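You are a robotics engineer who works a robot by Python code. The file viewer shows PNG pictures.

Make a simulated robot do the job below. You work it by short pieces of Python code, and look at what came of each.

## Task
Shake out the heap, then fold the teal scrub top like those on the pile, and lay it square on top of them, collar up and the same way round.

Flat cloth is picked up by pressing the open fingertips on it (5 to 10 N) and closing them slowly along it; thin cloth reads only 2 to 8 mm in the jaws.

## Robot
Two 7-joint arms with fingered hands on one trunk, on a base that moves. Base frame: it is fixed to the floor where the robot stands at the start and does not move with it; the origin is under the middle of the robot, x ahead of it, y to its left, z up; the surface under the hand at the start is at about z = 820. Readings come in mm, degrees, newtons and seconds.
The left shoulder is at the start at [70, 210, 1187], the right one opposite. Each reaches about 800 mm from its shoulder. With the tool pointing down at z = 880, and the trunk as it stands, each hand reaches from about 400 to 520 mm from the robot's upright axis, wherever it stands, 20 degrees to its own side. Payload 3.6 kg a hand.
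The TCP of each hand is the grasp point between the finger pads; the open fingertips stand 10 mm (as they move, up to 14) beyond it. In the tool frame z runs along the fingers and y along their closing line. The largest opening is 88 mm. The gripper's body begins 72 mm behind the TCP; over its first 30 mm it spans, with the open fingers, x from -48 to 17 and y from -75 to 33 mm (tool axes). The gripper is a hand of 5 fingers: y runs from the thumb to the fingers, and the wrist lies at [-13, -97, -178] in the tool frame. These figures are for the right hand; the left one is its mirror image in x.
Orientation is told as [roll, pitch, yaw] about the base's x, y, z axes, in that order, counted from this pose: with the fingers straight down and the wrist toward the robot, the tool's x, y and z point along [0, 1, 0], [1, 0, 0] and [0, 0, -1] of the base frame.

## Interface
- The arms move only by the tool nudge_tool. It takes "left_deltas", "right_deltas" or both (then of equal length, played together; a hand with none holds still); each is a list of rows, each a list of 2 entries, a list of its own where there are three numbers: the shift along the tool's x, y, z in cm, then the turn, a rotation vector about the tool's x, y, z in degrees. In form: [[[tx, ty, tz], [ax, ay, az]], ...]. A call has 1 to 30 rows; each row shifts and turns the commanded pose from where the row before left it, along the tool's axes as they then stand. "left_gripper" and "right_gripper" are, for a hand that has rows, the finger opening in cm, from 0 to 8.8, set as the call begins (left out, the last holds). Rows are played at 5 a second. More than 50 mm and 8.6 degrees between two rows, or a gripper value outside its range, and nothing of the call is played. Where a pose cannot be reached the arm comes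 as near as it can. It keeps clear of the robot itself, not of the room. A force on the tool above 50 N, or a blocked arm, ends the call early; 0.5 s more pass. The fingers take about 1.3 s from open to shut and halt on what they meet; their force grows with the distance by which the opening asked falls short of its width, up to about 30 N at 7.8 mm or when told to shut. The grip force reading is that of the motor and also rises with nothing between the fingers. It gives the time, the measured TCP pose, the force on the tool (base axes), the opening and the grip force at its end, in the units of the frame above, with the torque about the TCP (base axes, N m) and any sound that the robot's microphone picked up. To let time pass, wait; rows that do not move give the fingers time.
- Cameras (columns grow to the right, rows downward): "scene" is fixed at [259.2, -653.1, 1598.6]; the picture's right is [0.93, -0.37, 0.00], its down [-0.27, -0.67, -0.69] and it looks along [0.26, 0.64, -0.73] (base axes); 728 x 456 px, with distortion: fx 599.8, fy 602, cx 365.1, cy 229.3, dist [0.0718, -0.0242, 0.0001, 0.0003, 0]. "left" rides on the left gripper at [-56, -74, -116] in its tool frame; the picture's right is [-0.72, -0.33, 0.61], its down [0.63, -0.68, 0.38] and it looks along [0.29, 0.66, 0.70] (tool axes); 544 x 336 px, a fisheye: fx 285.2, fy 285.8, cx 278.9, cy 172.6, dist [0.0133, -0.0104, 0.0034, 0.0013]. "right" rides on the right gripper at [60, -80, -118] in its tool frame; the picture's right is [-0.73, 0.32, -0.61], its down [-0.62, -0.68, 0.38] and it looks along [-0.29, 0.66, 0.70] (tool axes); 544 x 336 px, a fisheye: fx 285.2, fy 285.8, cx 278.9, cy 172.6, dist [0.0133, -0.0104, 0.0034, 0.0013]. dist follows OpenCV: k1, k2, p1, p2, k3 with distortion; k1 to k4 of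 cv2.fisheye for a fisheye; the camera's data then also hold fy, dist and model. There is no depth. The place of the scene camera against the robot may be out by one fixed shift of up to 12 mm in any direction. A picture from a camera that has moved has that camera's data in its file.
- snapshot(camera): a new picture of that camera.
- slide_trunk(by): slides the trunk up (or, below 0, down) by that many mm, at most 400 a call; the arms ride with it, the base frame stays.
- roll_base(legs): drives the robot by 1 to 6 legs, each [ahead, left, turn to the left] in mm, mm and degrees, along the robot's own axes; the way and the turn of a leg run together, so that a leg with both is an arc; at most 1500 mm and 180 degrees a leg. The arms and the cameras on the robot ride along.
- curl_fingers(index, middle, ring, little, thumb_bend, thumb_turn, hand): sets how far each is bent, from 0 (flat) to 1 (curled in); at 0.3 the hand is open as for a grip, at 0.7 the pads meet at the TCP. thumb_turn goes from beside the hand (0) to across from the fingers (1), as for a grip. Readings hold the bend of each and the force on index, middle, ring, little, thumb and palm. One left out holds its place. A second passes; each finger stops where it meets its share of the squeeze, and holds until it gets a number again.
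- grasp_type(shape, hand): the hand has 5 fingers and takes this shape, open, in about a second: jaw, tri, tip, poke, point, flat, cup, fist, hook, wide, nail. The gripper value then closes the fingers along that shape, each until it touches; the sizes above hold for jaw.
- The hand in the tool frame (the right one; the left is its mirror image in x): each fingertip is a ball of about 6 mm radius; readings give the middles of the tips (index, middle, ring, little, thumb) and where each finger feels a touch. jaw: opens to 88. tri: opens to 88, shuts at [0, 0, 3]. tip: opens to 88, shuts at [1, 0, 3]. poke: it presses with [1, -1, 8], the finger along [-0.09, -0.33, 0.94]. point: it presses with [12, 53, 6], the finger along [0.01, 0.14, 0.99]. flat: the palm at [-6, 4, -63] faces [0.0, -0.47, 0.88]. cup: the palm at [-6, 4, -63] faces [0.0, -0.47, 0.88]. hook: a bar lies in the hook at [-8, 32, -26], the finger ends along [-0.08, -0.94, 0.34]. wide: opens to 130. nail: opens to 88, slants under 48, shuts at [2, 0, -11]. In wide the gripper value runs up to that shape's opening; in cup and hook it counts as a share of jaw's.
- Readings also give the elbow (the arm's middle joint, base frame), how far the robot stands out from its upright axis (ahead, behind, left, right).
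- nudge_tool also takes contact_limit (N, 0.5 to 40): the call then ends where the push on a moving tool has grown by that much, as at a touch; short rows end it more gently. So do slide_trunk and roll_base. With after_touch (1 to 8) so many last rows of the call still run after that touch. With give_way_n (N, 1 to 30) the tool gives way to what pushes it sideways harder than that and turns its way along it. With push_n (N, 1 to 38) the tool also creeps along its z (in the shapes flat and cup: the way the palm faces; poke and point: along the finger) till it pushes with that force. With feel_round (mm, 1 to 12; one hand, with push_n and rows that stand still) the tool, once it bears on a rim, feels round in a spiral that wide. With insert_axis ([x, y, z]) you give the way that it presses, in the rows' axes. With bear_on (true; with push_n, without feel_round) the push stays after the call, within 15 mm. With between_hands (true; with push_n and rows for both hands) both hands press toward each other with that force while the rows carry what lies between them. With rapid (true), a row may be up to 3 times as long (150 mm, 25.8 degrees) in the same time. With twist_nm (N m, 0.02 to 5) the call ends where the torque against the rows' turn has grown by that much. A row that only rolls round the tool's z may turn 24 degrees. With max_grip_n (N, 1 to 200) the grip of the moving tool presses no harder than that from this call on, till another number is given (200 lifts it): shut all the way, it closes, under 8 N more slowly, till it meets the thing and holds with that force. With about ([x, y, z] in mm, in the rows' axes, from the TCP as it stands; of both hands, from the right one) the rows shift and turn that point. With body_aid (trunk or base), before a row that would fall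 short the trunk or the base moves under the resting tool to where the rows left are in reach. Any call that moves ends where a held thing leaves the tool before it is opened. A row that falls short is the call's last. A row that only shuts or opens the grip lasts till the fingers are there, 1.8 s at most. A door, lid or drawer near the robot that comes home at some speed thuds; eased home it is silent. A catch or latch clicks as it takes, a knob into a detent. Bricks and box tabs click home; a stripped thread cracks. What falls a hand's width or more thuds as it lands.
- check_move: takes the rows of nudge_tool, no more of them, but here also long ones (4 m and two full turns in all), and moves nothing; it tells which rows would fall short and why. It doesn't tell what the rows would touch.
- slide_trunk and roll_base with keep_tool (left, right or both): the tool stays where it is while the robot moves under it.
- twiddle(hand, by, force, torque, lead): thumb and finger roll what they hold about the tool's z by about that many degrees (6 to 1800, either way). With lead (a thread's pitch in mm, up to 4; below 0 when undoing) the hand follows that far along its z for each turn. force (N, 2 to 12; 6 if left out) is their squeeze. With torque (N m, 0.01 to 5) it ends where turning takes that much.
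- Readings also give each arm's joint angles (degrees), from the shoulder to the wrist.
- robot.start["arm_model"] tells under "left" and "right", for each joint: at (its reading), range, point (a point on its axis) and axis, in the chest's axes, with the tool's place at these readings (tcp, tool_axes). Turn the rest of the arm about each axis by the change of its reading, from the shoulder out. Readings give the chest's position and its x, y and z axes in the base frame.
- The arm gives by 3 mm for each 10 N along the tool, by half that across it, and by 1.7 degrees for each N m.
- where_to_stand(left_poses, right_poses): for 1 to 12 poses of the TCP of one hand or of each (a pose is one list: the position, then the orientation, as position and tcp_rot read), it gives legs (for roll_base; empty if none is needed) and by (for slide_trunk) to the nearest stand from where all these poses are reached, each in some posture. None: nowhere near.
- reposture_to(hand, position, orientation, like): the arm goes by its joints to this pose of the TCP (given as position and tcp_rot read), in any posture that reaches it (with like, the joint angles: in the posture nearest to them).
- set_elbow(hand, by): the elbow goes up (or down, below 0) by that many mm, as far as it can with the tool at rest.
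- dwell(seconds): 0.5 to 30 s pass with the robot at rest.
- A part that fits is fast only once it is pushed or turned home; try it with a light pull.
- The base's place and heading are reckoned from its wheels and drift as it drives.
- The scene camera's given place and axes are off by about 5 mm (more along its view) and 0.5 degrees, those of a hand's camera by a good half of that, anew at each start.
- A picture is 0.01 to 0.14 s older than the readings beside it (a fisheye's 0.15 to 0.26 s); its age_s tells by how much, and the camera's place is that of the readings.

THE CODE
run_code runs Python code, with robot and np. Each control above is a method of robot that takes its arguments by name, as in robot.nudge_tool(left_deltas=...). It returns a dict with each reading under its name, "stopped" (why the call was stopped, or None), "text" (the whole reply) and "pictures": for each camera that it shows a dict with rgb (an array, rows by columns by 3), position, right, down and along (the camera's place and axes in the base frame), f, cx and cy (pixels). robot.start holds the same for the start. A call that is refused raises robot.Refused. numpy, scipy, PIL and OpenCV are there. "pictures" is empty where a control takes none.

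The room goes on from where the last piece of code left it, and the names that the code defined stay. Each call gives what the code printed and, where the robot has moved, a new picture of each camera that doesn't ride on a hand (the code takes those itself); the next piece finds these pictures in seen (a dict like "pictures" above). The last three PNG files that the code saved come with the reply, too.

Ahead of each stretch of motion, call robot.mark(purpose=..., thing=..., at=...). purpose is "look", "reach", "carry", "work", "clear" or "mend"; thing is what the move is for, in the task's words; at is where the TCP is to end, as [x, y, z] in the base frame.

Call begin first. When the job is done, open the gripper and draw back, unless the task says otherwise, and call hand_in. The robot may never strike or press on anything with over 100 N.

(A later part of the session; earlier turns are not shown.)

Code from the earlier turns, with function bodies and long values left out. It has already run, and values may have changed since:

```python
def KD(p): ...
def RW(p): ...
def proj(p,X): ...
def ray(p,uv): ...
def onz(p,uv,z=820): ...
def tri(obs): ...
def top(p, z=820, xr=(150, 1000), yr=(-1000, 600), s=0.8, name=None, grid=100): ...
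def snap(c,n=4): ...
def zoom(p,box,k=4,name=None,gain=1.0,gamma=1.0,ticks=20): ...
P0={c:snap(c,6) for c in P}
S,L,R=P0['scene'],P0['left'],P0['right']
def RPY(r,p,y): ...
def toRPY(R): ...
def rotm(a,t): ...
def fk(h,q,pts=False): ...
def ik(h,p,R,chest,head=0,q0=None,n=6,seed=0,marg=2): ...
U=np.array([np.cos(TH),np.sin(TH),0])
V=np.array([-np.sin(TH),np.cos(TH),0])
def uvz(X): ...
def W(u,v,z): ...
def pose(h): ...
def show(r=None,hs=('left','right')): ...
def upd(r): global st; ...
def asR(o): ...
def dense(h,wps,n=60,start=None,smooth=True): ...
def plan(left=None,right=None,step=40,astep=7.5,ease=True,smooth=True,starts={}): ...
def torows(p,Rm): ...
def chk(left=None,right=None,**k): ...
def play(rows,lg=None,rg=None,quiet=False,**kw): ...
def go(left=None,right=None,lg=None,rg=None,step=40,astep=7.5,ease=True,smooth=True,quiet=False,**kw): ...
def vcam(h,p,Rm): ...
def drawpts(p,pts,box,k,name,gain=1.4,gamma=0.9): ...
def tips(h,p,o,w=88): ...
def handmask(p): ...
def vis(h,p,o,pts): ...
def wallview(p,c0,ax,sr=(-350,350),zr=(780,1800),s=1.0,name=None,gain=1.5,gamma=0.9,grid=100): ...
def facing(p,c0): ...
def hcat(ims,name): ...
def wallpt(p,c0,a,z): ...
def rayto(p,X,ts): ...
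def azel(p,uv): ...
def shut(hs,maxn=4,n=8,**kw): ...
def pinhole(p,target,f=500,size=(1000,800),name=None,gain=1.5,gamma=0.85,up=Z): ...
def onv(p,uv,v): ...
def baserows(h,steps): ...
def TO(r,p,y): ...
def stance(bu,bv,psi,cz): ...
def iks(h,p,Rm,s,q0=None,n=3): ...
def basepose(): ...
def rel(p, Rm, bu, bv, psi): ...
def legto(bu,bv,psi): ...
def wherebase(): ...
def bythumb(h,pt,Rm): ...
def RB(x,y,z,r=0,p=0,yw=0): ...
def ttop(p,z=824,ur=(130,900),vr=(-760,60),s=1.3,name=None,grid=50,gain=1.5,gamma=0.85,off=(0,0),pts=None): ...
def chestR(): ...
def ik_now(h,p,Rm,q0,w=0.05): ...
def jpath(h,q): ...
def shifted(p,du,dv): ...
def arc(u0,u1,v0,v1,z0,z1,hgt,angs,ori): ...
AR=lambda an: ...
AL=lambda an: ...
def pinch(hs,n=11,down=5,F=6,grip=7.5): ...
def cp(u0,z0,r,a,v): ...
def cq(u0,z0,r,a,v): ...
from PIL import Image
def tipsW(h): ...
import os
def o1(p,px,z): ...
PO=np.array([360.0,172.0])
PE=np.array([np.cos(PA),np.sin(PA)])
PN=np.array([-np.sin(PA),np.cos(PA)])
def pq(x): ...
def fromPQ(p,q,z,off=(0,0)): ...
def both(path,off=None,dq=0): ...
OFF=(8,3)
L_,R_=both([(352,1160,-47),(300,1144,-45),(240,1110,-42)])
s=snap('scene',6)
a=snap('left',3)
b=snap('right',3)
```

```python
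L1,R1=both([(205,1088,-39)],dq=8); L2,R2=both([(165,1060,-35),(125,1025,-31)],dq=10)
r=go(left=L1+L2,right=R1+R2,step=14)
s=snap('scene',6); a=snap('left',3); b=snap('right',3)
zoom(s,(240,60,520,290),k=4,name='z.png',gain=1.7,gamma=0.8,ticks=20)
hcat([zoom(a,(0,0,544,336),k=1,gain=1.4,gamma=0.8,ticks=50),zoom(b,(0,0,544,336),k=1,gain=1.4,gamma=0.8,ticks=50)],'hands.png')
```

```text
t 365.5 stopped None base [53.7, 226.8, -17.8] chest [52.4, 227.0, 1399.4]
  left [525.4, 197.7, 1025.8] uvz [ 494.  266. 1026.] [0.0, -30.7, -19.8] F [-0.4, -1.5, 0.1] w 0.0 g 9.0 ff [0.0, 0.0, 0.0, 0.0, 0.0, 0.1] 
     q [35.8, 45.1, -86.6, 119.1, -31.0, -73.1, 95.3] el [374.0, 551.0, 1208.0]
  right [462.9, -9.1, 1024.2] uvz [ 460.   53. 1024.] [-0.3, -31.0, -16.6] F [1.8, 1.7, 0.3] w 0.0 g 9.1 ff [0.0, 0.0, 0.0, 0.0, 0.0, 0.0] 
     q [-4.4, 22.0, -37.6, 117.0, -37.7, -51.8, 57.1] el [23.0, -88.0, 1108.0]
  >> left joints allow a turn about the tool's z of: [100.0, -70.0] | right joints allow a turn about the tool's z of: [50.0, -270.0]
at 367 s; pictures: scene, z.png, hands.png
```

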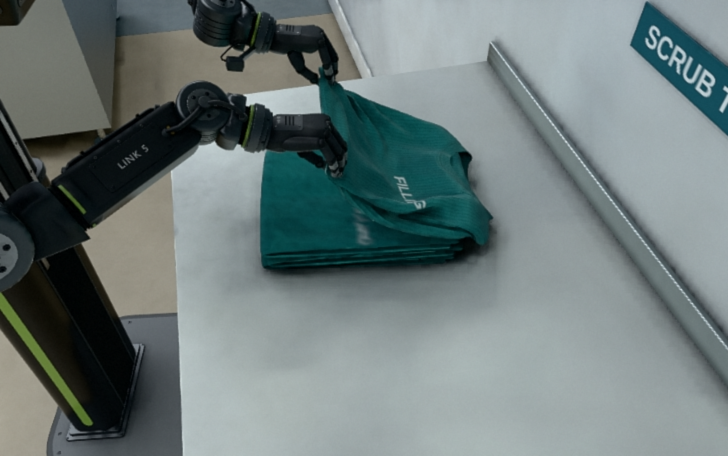

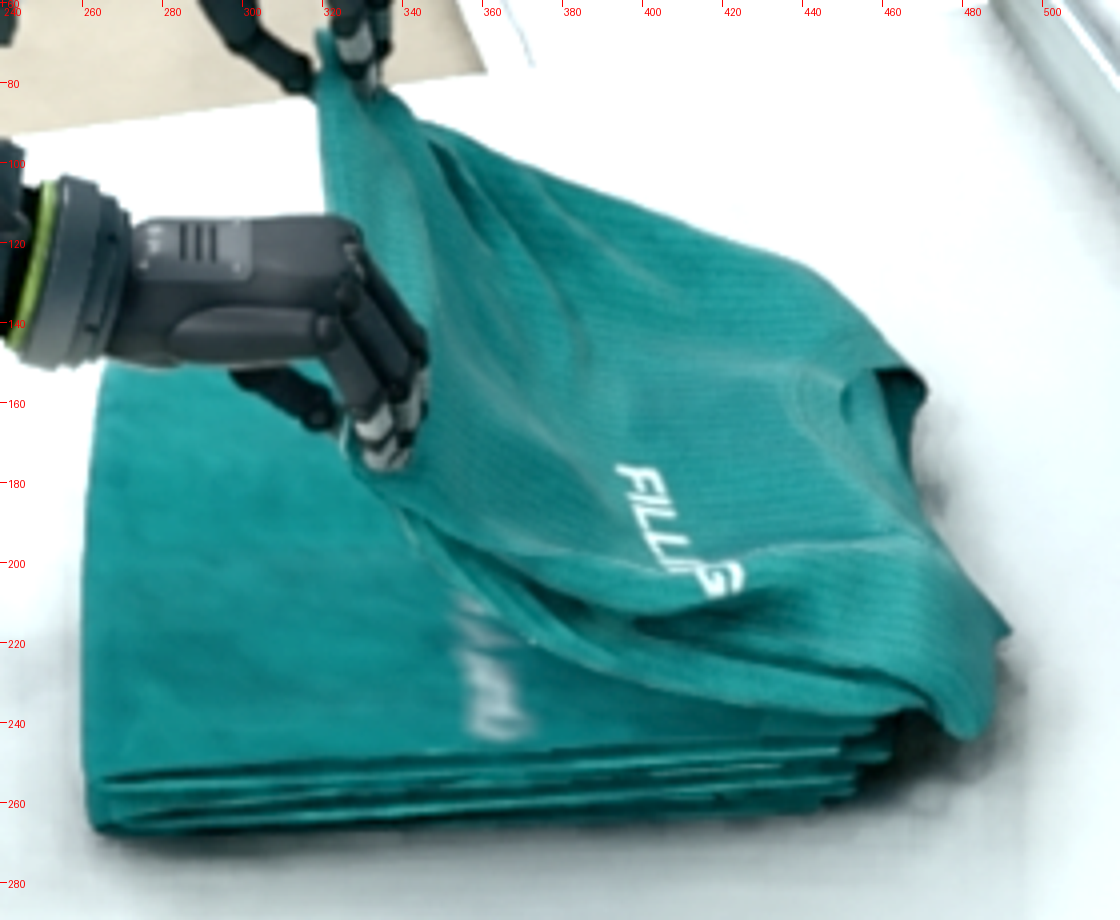

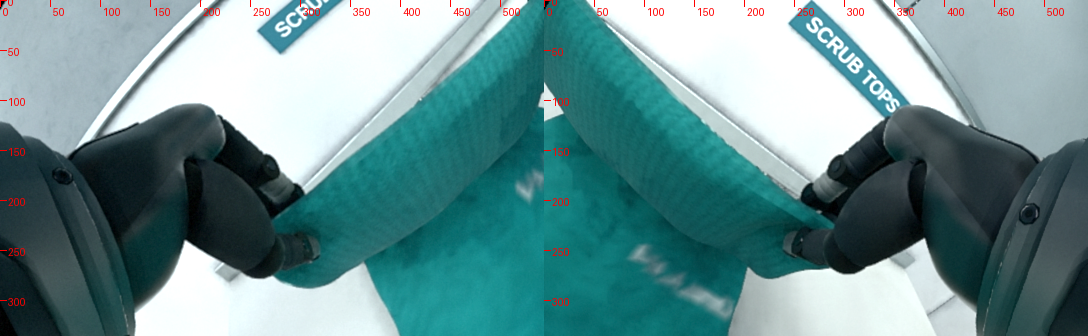

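```python
L1,R1=both([(85,985,-26)],dq=7); L2,R2=both([(48,948,-22)],dq=4); L3,R3=both([(22,922,-19)],dq=2)
chk(left=L1+L2+L3,right=R1+R2+R3,step=13)
r=go(left=L1+L2+L3,right=R1+R2+R3,step=13)
s=snap('scene',6); a=snap('left',3); b=snap('right',3)
zoom(s,(220,80,500,290),k=4,name='z.png',gain=1.7,gamma=0.8,ticks=20)
hcat([zoom(a,(0,0,544,336),k=1,gain=1.4,gamma=0.8,ticks=50),zoom(b,(0,0,544,336),k=1,gain=1.4,gamma=0.8,ticks=50)],'hands.png')
```

```text
13 rows: every row is in reach
left fingertips at the last pose, as now bent (base frame): [[422.0, 213.0, 919.0], [428.0, 229.0, 917.0], [432.0, 242.0, 920.0], [433.0, 254.0, 931.0], [409.0, 226.0, 914.0]]
right fingertips at the last pose, as now bent (base frame): [[366.0, 21.0, 919.0], [361.0, 5.0, 918.0], [355.0, -10.0, 920.0], [349.0, -20.0, 931.0], [348.0, 20.0, 913.0]]
t 373.6 stopped None base [53.7, 226.8, -17.8] chest [51.5, 227.3, 1399.1]
  left [424.4, 220.1, 922.0] uvz [391. 275. 922.] [0.1, -19.2, -20.1] F [-0.2, -1.0, 0.2] w 0.0 g 8.8 ff [0.0, 0.1, 0.1, 0.1, 0.0, 0.0] 
     q [17.5, 41.6, -84.5, 113.4, -37.2, -71.0, 96.4] el [310.0, 556.0, 1163.0]
  right [361.6, 13.2, 922.8] uvz [357.  62. 923.] [0.4, -19.1, -17.1] F [2.7, 1.7, -0.1] w 0.0 g 9.7 ff [0.0, 0.0, 0.0, 0.0, 0.1, 0.0] 
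     q [-18.1, 24.3, -38.8, 113.2, -42.6, -48.2, 65.1] el [-46.0, -78.0, 1119.0]
  >> left joints allow a turn about the tool's z of: [110.0, -70.0] | right joints allow a turn about the tool's z of: [60.0, -120.0]
at 374 s; pictures: scene, z.png, hands.png
```

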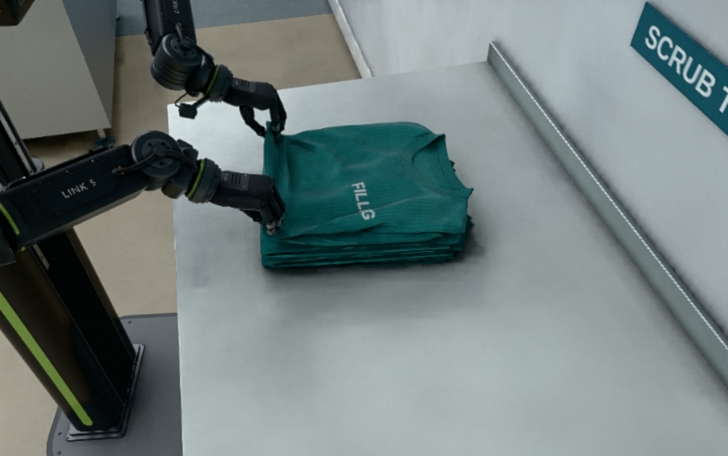

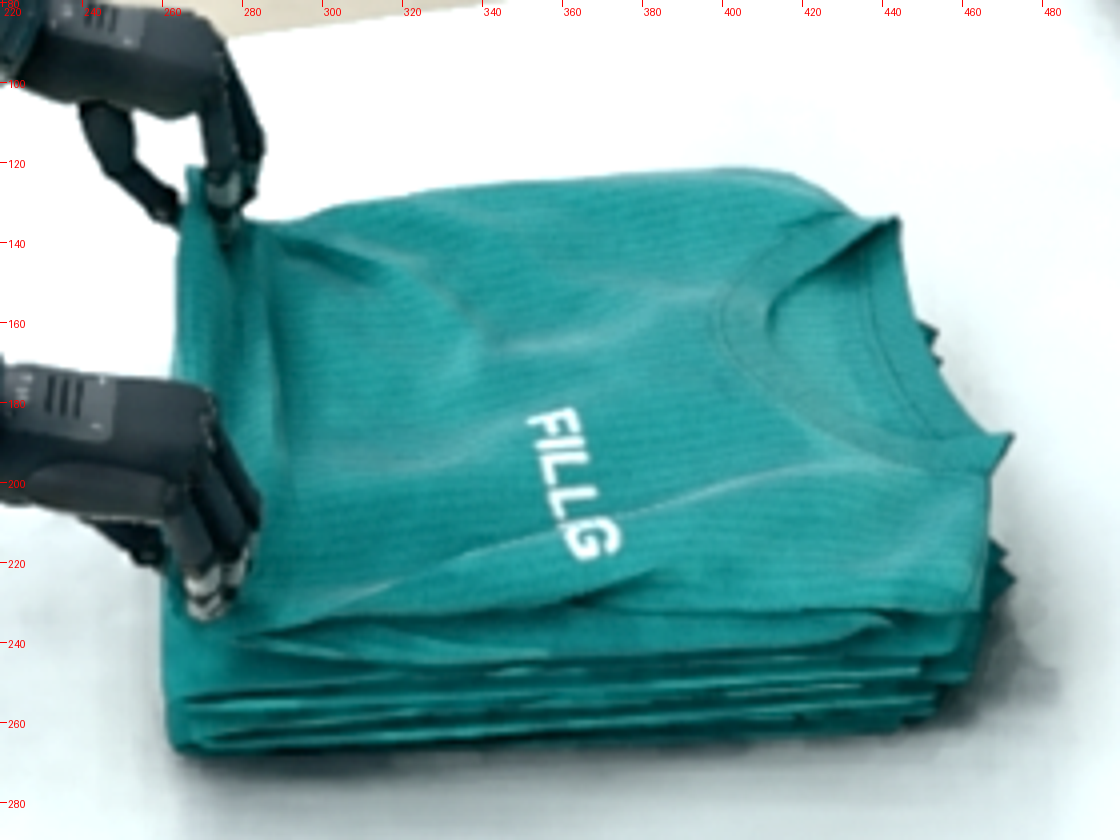

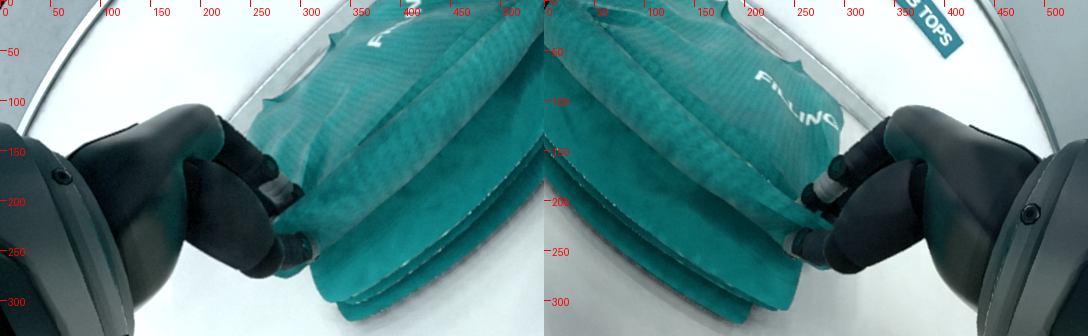

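```python
ss=shifted(s,-OFF[0],-OFF[1])
def pqo(X): 
    x=np.array(uvz(X)); x[:2]+=OFF; return np.round(pq(x))
for nm,o in [('tipL',[(ss,(444,134)),(a,(264,99))]),('tipR',[(ss,(473,188)),(a,(332,33))]),('F',[(ss,(352,183)),(b,(213,76))]),('G',[(ss,(368,219)),(b,(290,124))]),('pile NR',[(ss,(261,254)),(b,(246,309))])]:
    t=tri(o); print(nm,pqo(t[0]),np.round(t[1],1))
zoom(a,(240,150,544,336),k=3,gain=1.6,gamma=0.85).save('l.png'); zoom(b,(0,120,320,336),k=3,gain=1.7,gamma=0.85).save('r.png')
for nm,c,pxs in (('L',a,[(333,301),(318,285),(309,262),(400,268),(480,213),(540,160)]),('R',b,[(246,309),(253,290),(257,268),(150,268),(60,200),(5,145)])):
    print(nm,[pqo(np.array(onz(c,px,873)).reshape(-1,3)[0]).tolist() for px in pxs])
for h in ('left','right'): print(h,pqo(pose(h)[0]),[pqo(x).tolist() for x in tipsW(h)])
```

```text
tipL [333. 107. 904.] [2.2 2.2]
tipR [356. -44. 903.] [3.5 3.5]
F [152. -19. 912.] [0.2 0.2]
G [ 173. -108.  918.] [3.3 3.3]
pile NR [  -1. -131.  873.] [1.4 1.4]
L [[-2.0, 124.0, 873.0], [15.0, 130.0, 873.0], [37.0, 132.0, 873.0], [-10.0, 80.0, 873.0], [-17.0, 28.0, 873.0], [-21.0, -18.0, 873.0]]
R [[0.0, -131.0, 873.0], [17.0, -133.0, 873.0], [36.0, -132.0, 873.0], [-10.0, -66.0, 873.0], [-12.0, -6.0, 873.0], [-12.0, 41.0, 873.0]]
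left [ 22. 111. 922.] [[22.0, 104.0, 920.0], [22.0, 121.0, 918.0], [23.0, 134.0, 921.0], [21.0, 146.0, 932.0], [6.0, 113.0, 913.0]]
right [  22. -105.  923.] [[22.0, -98.0, 920.0], [23.0, -113.0, 920.0], [21.0, -129.0, 921.0], [18.0, -142.0, 932.0], [6.0, -103.0, 914.0]]
at 374 s; pictures: l.png, r.png
```

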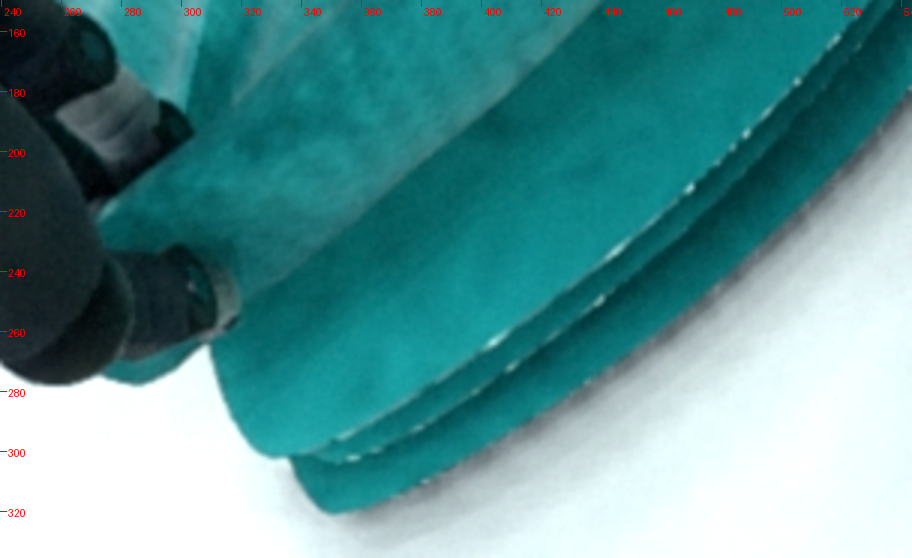

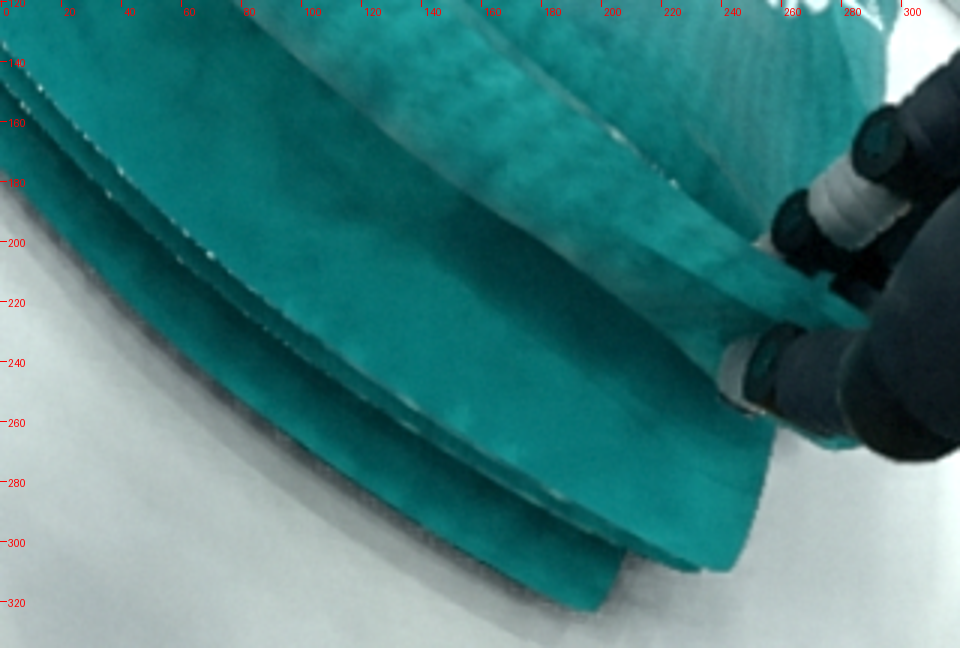

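```python
from PIL import ImageDraw
def pmap(c,z,name=None,off=(0,0),sc=2.4,pr=(-60,400),qr=(-190,190),gain=1.7):
    import cv2
    ps_=np.arange(pr[1],pr[0],-1/sc); qs=np.arange(qr[1],qr[0],-1/sc)
    Qg,Pg=np.meshgrid(qs,ps_)
    uu=PO[0]+Pg*PE[0]+Qg*PN[0]-off[0]; vv=PO[1]+Pg*PE[1]+Qg*PN[1]-off[1]
    X=uu[...,None]*np.array(U)+vv[...,None]*np.array(V); X=X+ (W(0,0,0)); X[...,2]=z
    px=np.array(proj(c,X.reshape(-1,3))).reshape(X.shape[0],X.shape[1],2).astype(np.float32)
    im=cv2.remap(np.asarray(c['rgb']).astype(np.float32),px[...,0],px[...,1],cv2.INTER_CUBIC)
    im=Image.fromarray((np.clip(im*gain/255,0,1)**0.8*255).astype(np.uint8)); d=ImageDraw.Draw(im)
    f=lambda p,q:((qr[1]-q)*sc,(pr[1]-p)*sc)
    out=[(-3,-133),(318,-134),(333,-90),(348,-84),(333,-13),(347,61),(330,75),(316,135),(-3,134),(-12,0),(-3,-133)]
    d.line([f(*x) for x in out],fill=(255,255,0),width=1)
    for p in range(-50,400,50): d.text((2,f(p,0)[1]),str(p),fill=(255,0,0))
    for q in range(-150,200,50): d.text((f(0,q)[0],2),str(q),fill=(255,0,0))
    if name: im.save(name)
    return im
hcat([pmap(s,905,sc=1.9),pmap(P0['scene'] if 'scene' in P0 else S,876,sc=1.9)],'top.png')
hcat([zoom(a,(220,0,440,200),k=3,gain=1.5,gamma=0.9),zoom(b,(110,0,330,200),k=3,gain=1.6,gamma=0.9)],'hands.png')
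```

```text
at 374 s; pictures: top.png, hands.png
```

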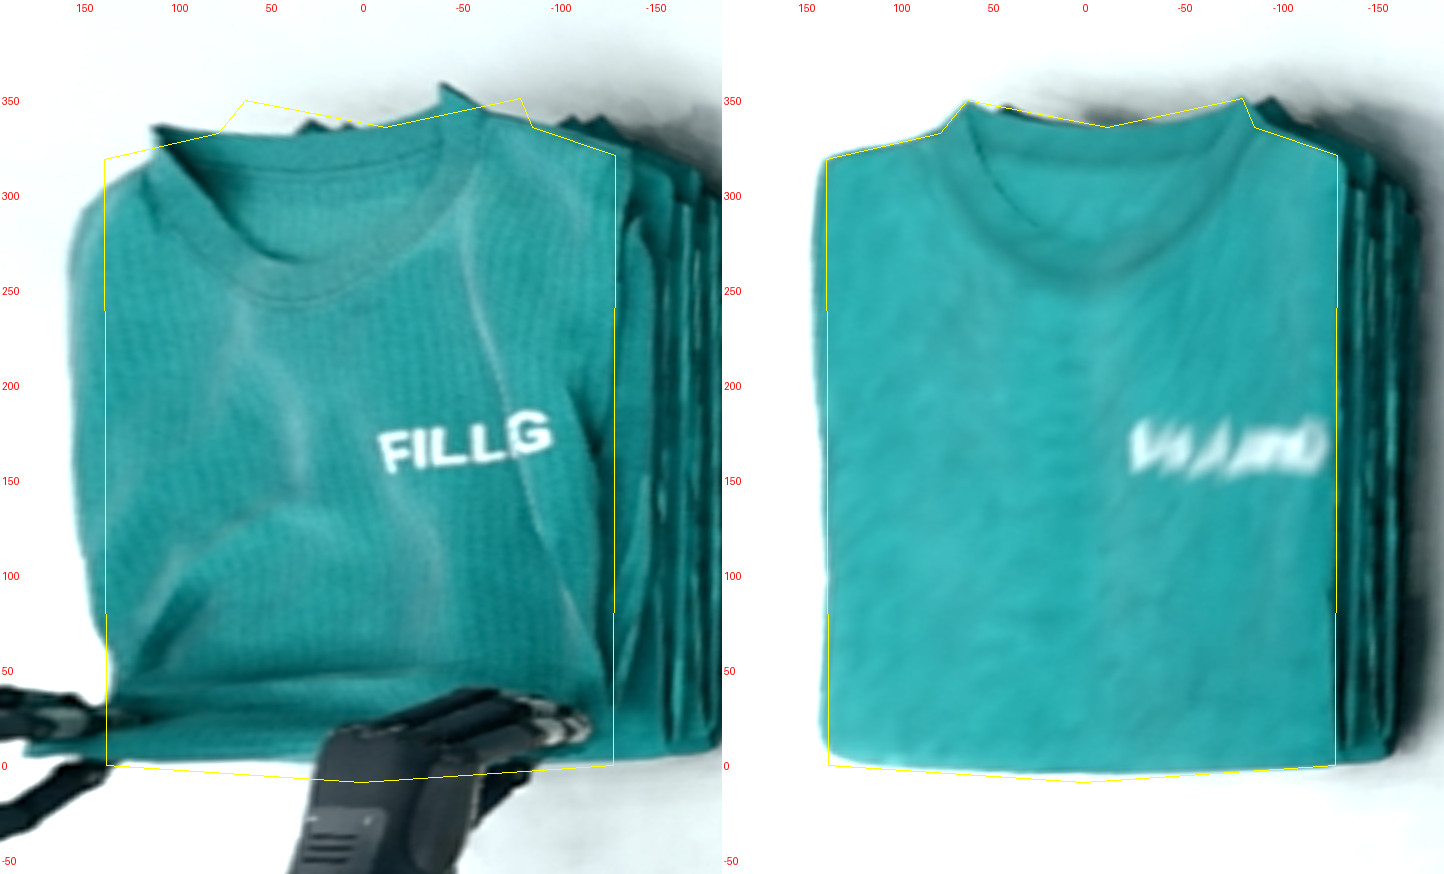

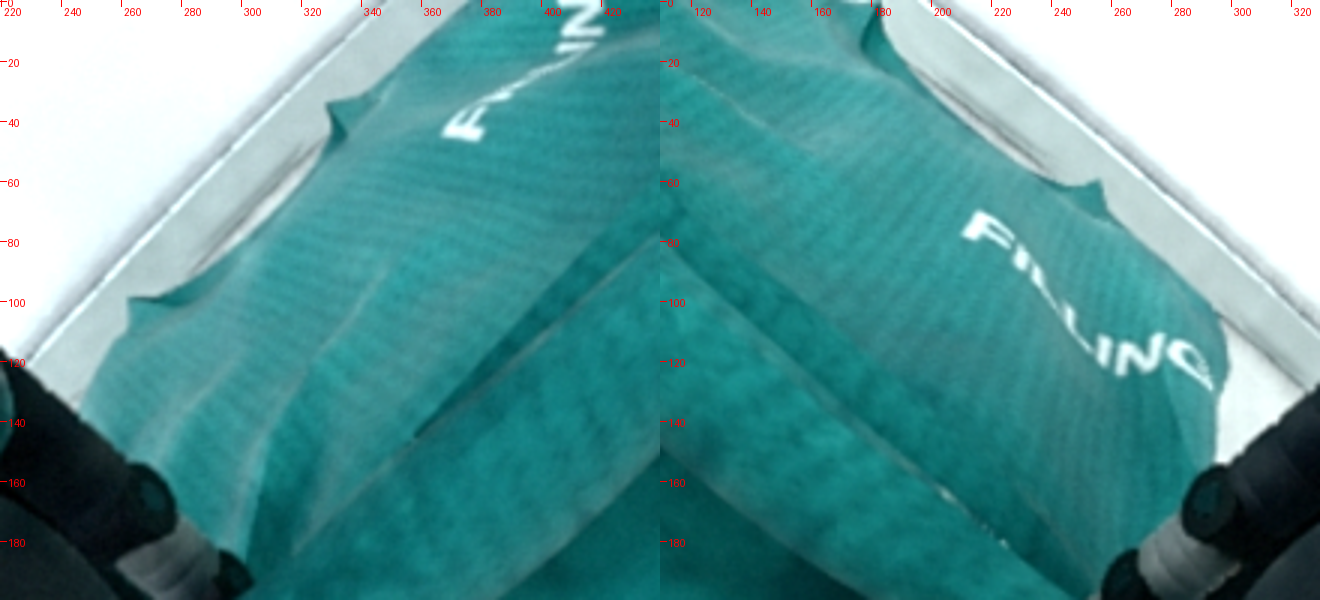

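```python
r=go(left=[(fromPQ(23,108,921,OFF),TO(0,-19,-13))],right=[(fromPQ(6,-108,920,OFF),TO(0,-18,-12))],step=5)
s=snap('scene',6); a=snap('left',3); b=snap('right',3)
pmap(s,905,name='top.png',sc=2.1)
zoom(s,(220,80,500,290),k=4,name='z.png',gain=1.7,gamma=0.8,ticks=20)
```

```text
t 375.8 stopped None base [53.7, 226.8, -17.8] chest [51.3, 227.4, 1398.7]
  left [424.4, 216.9, 920.4] uvz [392. 272. 920.] [0.0, -19.2, -20.5] F [-0.3, -0.4, 0.0] w 0.0 g 8.9 ff [0.1, 0.0, 0.0, 0.0, 0.0, 0.1] 
     q [17.6, 41.1, -84.5, 112.9, -37.1, -70.5, 96.1] el [310.0, 554.0, 1161.0]
  right [346.6, 15.2, 919.8] uvz [341.  62. 920.] [0.0, -18.2, -19.6] F [3.2, 1.7, -0.2] w 0.0 g 8.9 ff [0.0, 0.0, 0.1, 0.0, 0.1, 0.0] 
     q [-20.4, 23.5, -38.8, 114.0, -45.3, -50.5, 66.8] el [-56.0, -70.0, 1121.0]
  >> left joints allow a turn about the tool's z of: [110.0, -70.0] | right joints allow a turn about the tool's z of: [60.0, -270.0]
at 376 s; pictures: scene, top.png, z.png
```

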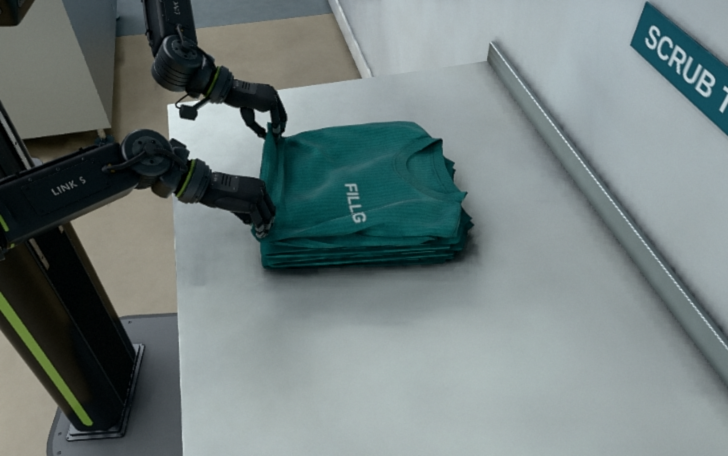

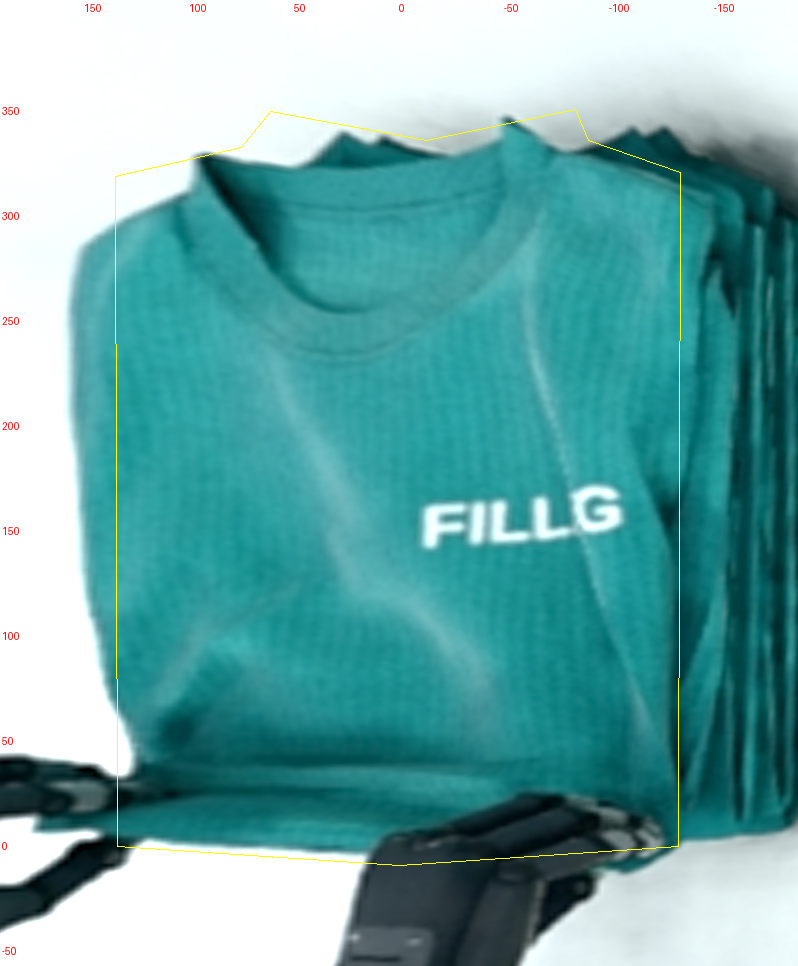

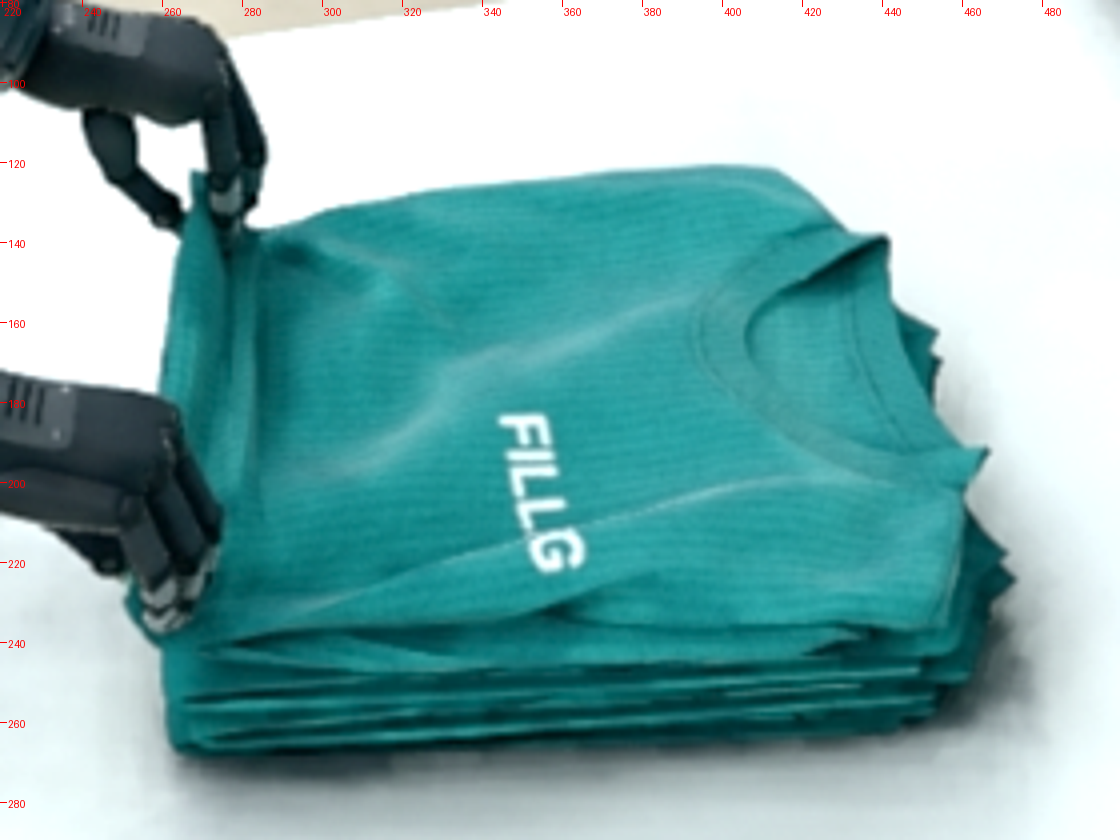

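```python
r=go(left=[(fromPQ(22,109,911,OFF),TO(0,-22,-12))],right=[(fromPQ(13,-109,911,OFF),TO(0,-22,-11))],step=6,quiet=True)
robot.mark(purpose="clear", thing="teal scrub top: let go on the pile", at=[float(x) for x in fromPQ(-10,109,950,OFF)])
r=go(left=[(fromPQ(11,109,913,OFF),TO(0,-22,-12))],right=[(fromPQ(2,-109,913,OFF),TO(0,-22,-11))],step=3,lg=3.2,rg=3.2,max_grip_n=200,quiet=True)
r=go(left=[(fromPQ(2,110,925,OFF),TO(0,-22,-12)),(fromPQ(-5,112,955,OFF),TO(0,-23,-12))],right=[(fromPQ(-7,-110,925,OFF),TO(0,-22,-11)),(fromPQ(-12,-112,955,OFF),TO(0,-23,-11))],step=12)
s=snap('scene',6); a=snap('left',3); b=snap('right',3)
zoom(s,(220,80,500,290),k=4,name='z.png',gain=1.7,gamma=0.8,ticks=20)
hcat([zoom(a,(180,0,544,336),k=2,gain=1.4,gamma=0.8),zoom(b,(0,0,364,336),k=2,gain=1.5,gamma=0.8)],'hands.png')
```

```text
t 380.5 stopped None base [53.7, 226.8, -17.8] chest [50.7, 227.4, 1399.2]
  left [398.8, 228.5, 955.4] uvz [365. 280. 955.] [-0.1, -22.7, -19.6] F [0.1, 0.2, -0.2] w 32.8 g 0.0 ff [0.0, 0.0, 0.0, 0.0, 0.0, 0.0] 
     q [3.5, 42.6, -73.3, 121.3, -46.2, -71.0, 89.6] el [260.0, 577.0, 1155.0]
  right [327.4, 17.3, 955.0] uvz [322.  61. 955.] [0.2, -23.0, -18.7] F [1.6, 0.4, 0.1] w 31.2 g 0.1 ff [0.0, 0.0, 0.1, 0.1, 0.0, 0.0] 
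     q [-25.9, 26.5, -38.9, 121.4, -52.4, -50.3, 69.8] el [-83.0, -77.0, 1135.0]
  >> left joints allow a turn about the tool's z of: [120.0, -70.0] | right joints allow a turn about the tool's z of: [60.0, -260.0]
at 380 s; pictures: scene, z.png, hands.png
```

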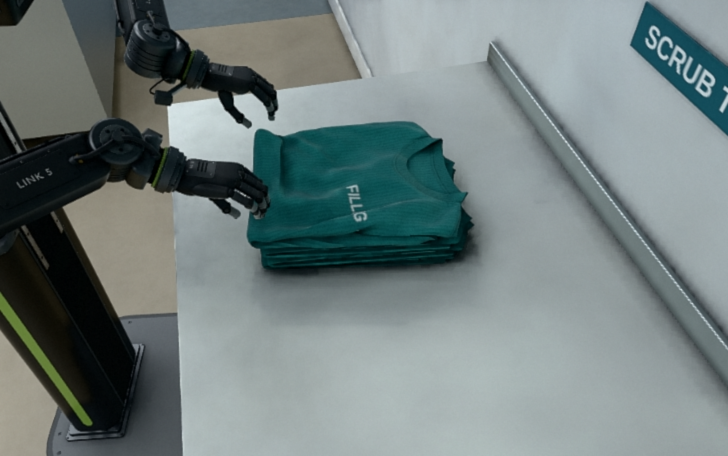

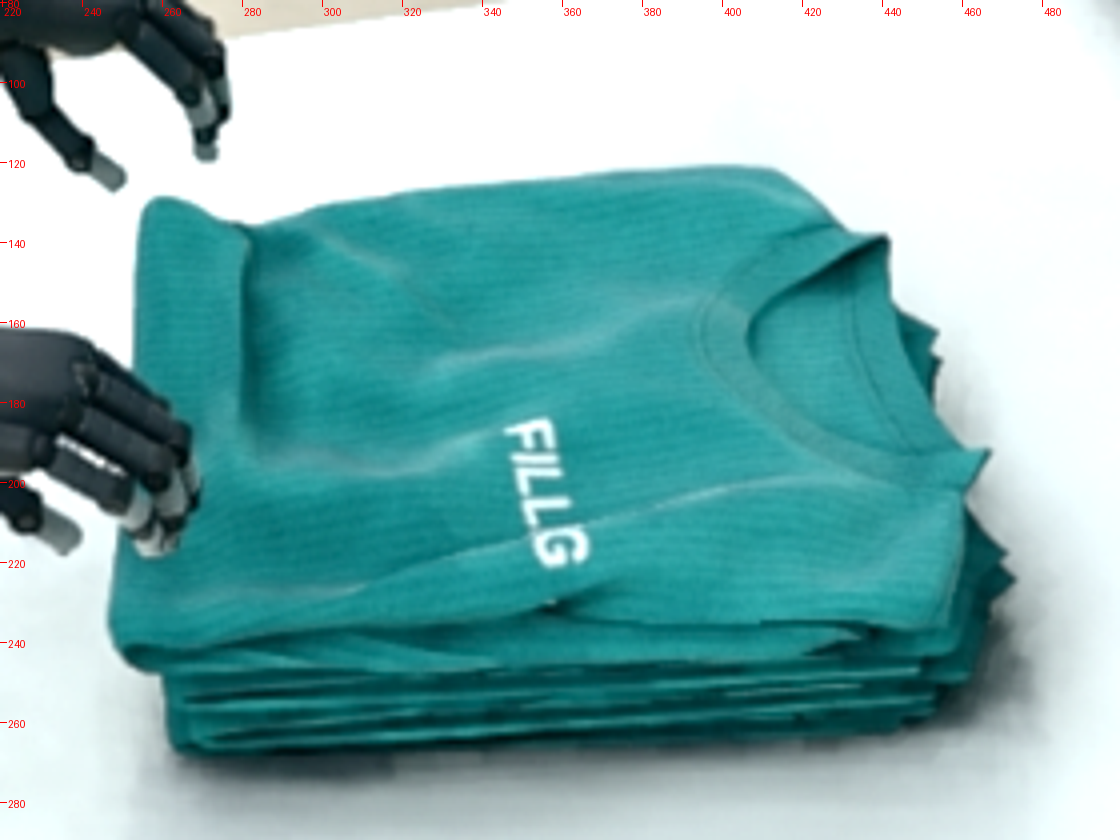

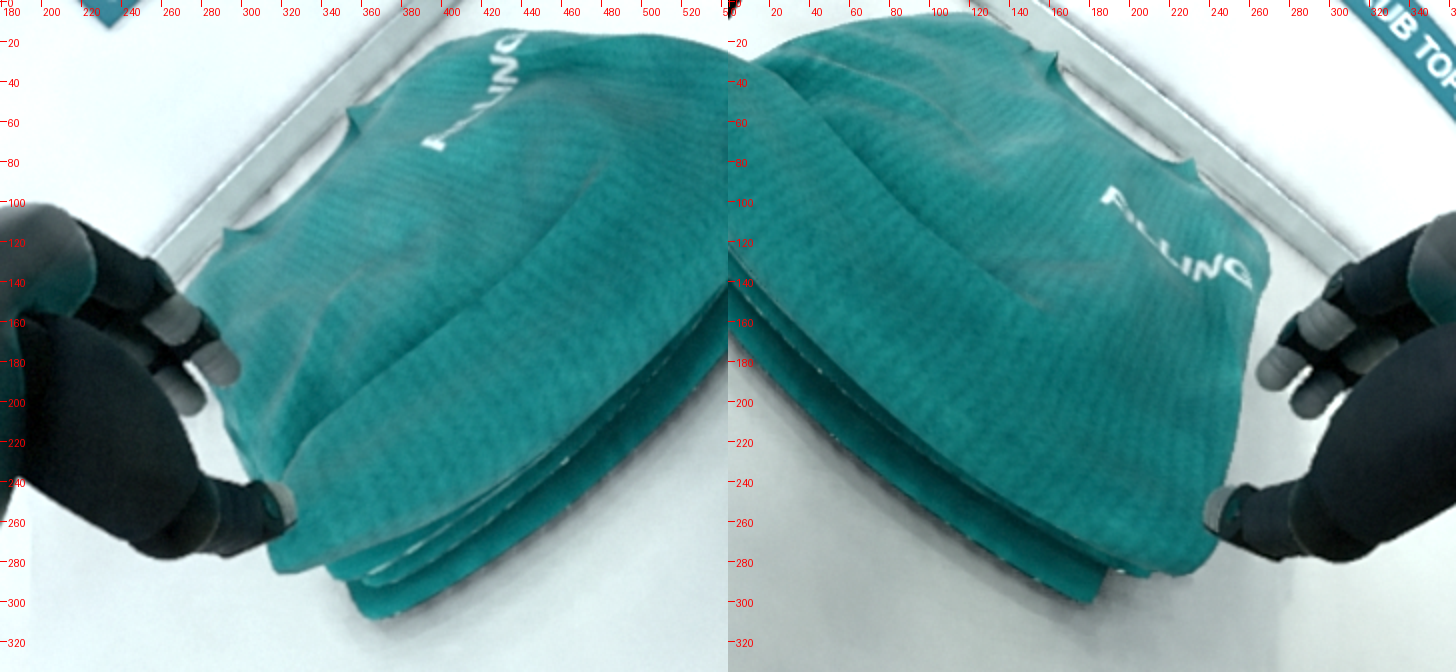

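```python
ss=shifted(s,-OFF[0],-OFF[1])
for nm,o in [('tipL',[(ss,(441,139)),(a,(292,114)),(b,(164,25))]),('tipR',[(ss,(467,192)),(a,(353,53)),(b,(232,78))]),('F',[(ss,(346,186)),(a,(391,72)),(b,(186,98))]),('NL corner',[(ss,(257,130)),(a,(319,285))]),('NR corner',[(ss,(249,241)),(b,(231,285))]),('crease L',[(ss,(281,138)),(a,(320,234))]),('shoulder L',[(ss,(414,122)),(b,(120,6))]),('shoulder R',[(ss,(457,235)),(b,(270,130))])]:
    t=tri(o); print(nm,pqo(t[0]),np.round(t[1],1))
for nm,c,pxs in (('L near edge',a,[(340,280),(400,254),(460,212),(530,150)]),('R near edge',b,[(180,272),(120,238),(60,190),(10,137)]),('R side',b,[(243,270),(252,230),(257,190),(265,150)]),('L side',a,[(314,270),(300,232),(285,195),(268,146)])):
    print(nm,[[pqo(np.array(onz(c,px,z)).reshape(-1,3)[0])[:2].tolist() for px in pxs] for z in (890,905)])
hcat([pmap(s,903,sc=1.5),pmap(a,900,off=OFF,sc=1.5,gain=1.3),pmap(b,900,off=OFF,sc=1.5,gain=1.4)],'top.png')
```

```text
tipL [326. 101. 901.] [1.7 4.2 5.5]
tipR [345. -46. 902.] [1.8 5.3 6.2]
F [142. -23. 913.] [3.  4.6 3.8]
NL corner [-14. 131. 916.] [4. 4.]
NR corner [ -17. -125.  900.] [1.3 1.3]
crease L [ 31. 119. 908.] [0.2 0.2]
shoulder L [288. 176. 890.] [3.5 3.5]
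shoulder R [ 311. -140.  891.] [4.5 4.5]
L near edge [[[-2.0, 124.0], [-14.0, 79.0], [-19.0, 34.0], [-24.0, -27.0]], [[-15.0, 117.0], [-26.0, 77.0], [-30.0, 37.0], [-35.0, -18.0]]]
R near edge [[[-21.0, -92.0], [-25.0, -50.0], [-25.0, -3.0], [-22.0, 46.0]], [[-32.0, -88.0], [-36.0, -49.0], [-36.0, -8.0], [-33.0, 36.0]]]
R side [[[12.0, -138.0], [60.0, -140.0], [122.0, -138.0], [223.0, -139.0]], [[-3.0, -128.0], [40.0, -130.0], [96.0, -128.0], [186.0, -129.0]]]
L side [[[22.0, 142.0], [73.0, 145.0], [147.0, 152.0], [320.0, 164.0]], [[6.0, 133.0], [52.0, 137.0], [119.0, 143.0], [274.0, 153.0]]]
at 380 s; pictures: top.png
```

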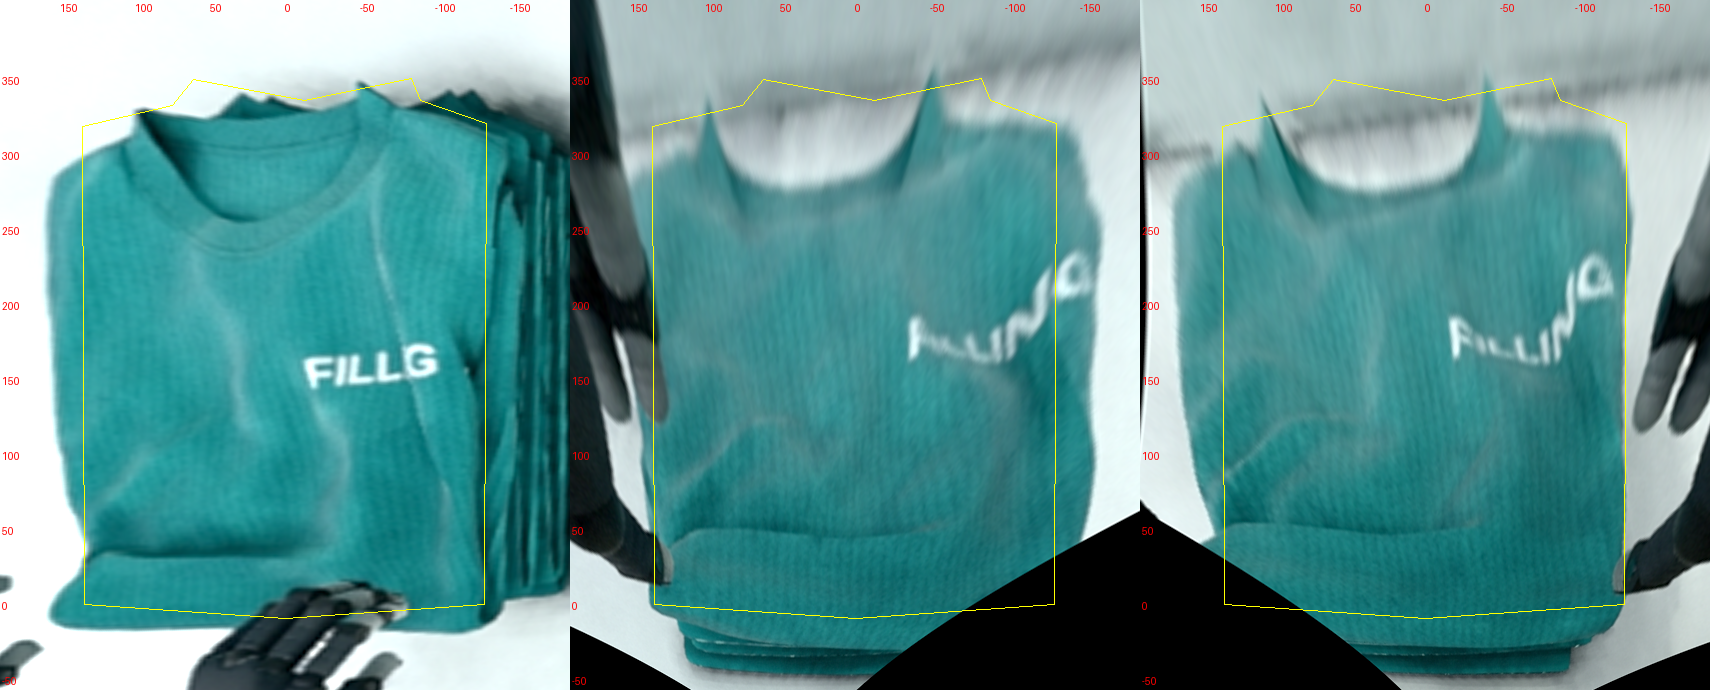

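```python
LA=[(fromPQ(90,110,965,OFF),TO(0,-16,-12)),(fromPQ(215,106,950,OFF),TO(0,-5,-11)),(fromPQ(255,104,915,OFF),TO(0,-1,-11))]
RA=[(fromPQ(-15,-160,985,OFF),TO(0,-26,-12)),(fromPQ(-15,-215,1010,OFF),TO(0,-28,-14)),(fromPQ(-15,-250,1020,OFF),TO(0,-30,-15))]
chk(left=LA+[(fromPQ(255,104,885,OFF),TO(0,-1,-11)),(fromPQ(278,86,885,OFF),TO(0,-1,-14))],right=RA+RA[-1:]*2,step=35)
```

```text
11 rows: every row is in reach
left fingertips at the last pose, as now bent (base frame): [[681.0, 107.0, 883.0], [686.0, 120.0, 883.0], [691.0, 133.0, 886.0], [698.0, 145.0, 897.0], [641.0, 129.0, 882.0]]
right fingertips at the last pose, as now bent (base frame): [[304.0, -118.0, 1029.0], [299.0, -132.0, 1028.0], [292.0, -143.0, 1032.0], [284.0, -153.0, 1042.0], [267.0, -107.0, 1006.0]]
at 380 s; pictures: scene
```

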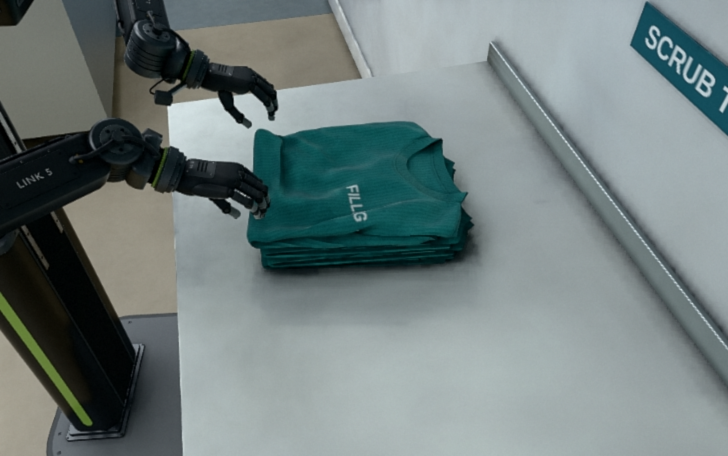

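```python
robot.mark(purpose="work", thing="teal scrub top: square it on the pile", at=[float(x) for x in fromPQ(276,87,888,OFF)])
RA=[(fromPQ(-20,-160,985,OFF),TO(0,-26,-12)),(fromPQ(-28,-215,1010,OFF),TO(0,-28,-14)),(fromPQ(-35,-250,1020,OFF),TO(0,-30,-15))]
r=go(left=LA,right=RA,step=32,quiet=True)
r=play({'left':[[[0,0,0.4],[0,0,0]]]*9},contact_limit=3)
print(pqo(pose('left')[0]))
s=snap('scene',6); a=snap('left',3)
zoom(s,(220,80,500,290),k=4,name='z.png',gain=1.7,gamma=0.8,ticks=20)
zoom(a,(150,40,544,336),k=2,gain=1.4,gamma=0.8).save('l.png')
```

```text
t 384.9 stopped stopped in row 7 (left hand): the force on the tool changed by as much as was asked; the commanded pose now lies on the row's line, as far along as the tool got base [53.7, 226.8, -17.8] chest [51.0, 226.0, 1399.3]
  left [645.9, 143.6, 896.3] uvz [621. 229. 896.] [0.2, -1.0, -19.1] F [-0.5, 0.3, 2.4] w 33.0 g 0.1 ff [0.0, 0.1, 0.1, 0.1, 0.0, 0.0] 
     q [39.5, 17.7, -64.3, 62.4, 12.5, -47.0, 55.7] el [393.0, 410.0, 1176.0]
  >> left joints allow a turn about the tool's z of: [30.0, -60.0] | stopped in row 7 (left hand): the force on the tool changed by as much as was asked; the commanded pose now lies on the row's line, as far along as the tool got
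[256. 102. 896.]
at 385 s; pictures: scene, z.png, l.png
```

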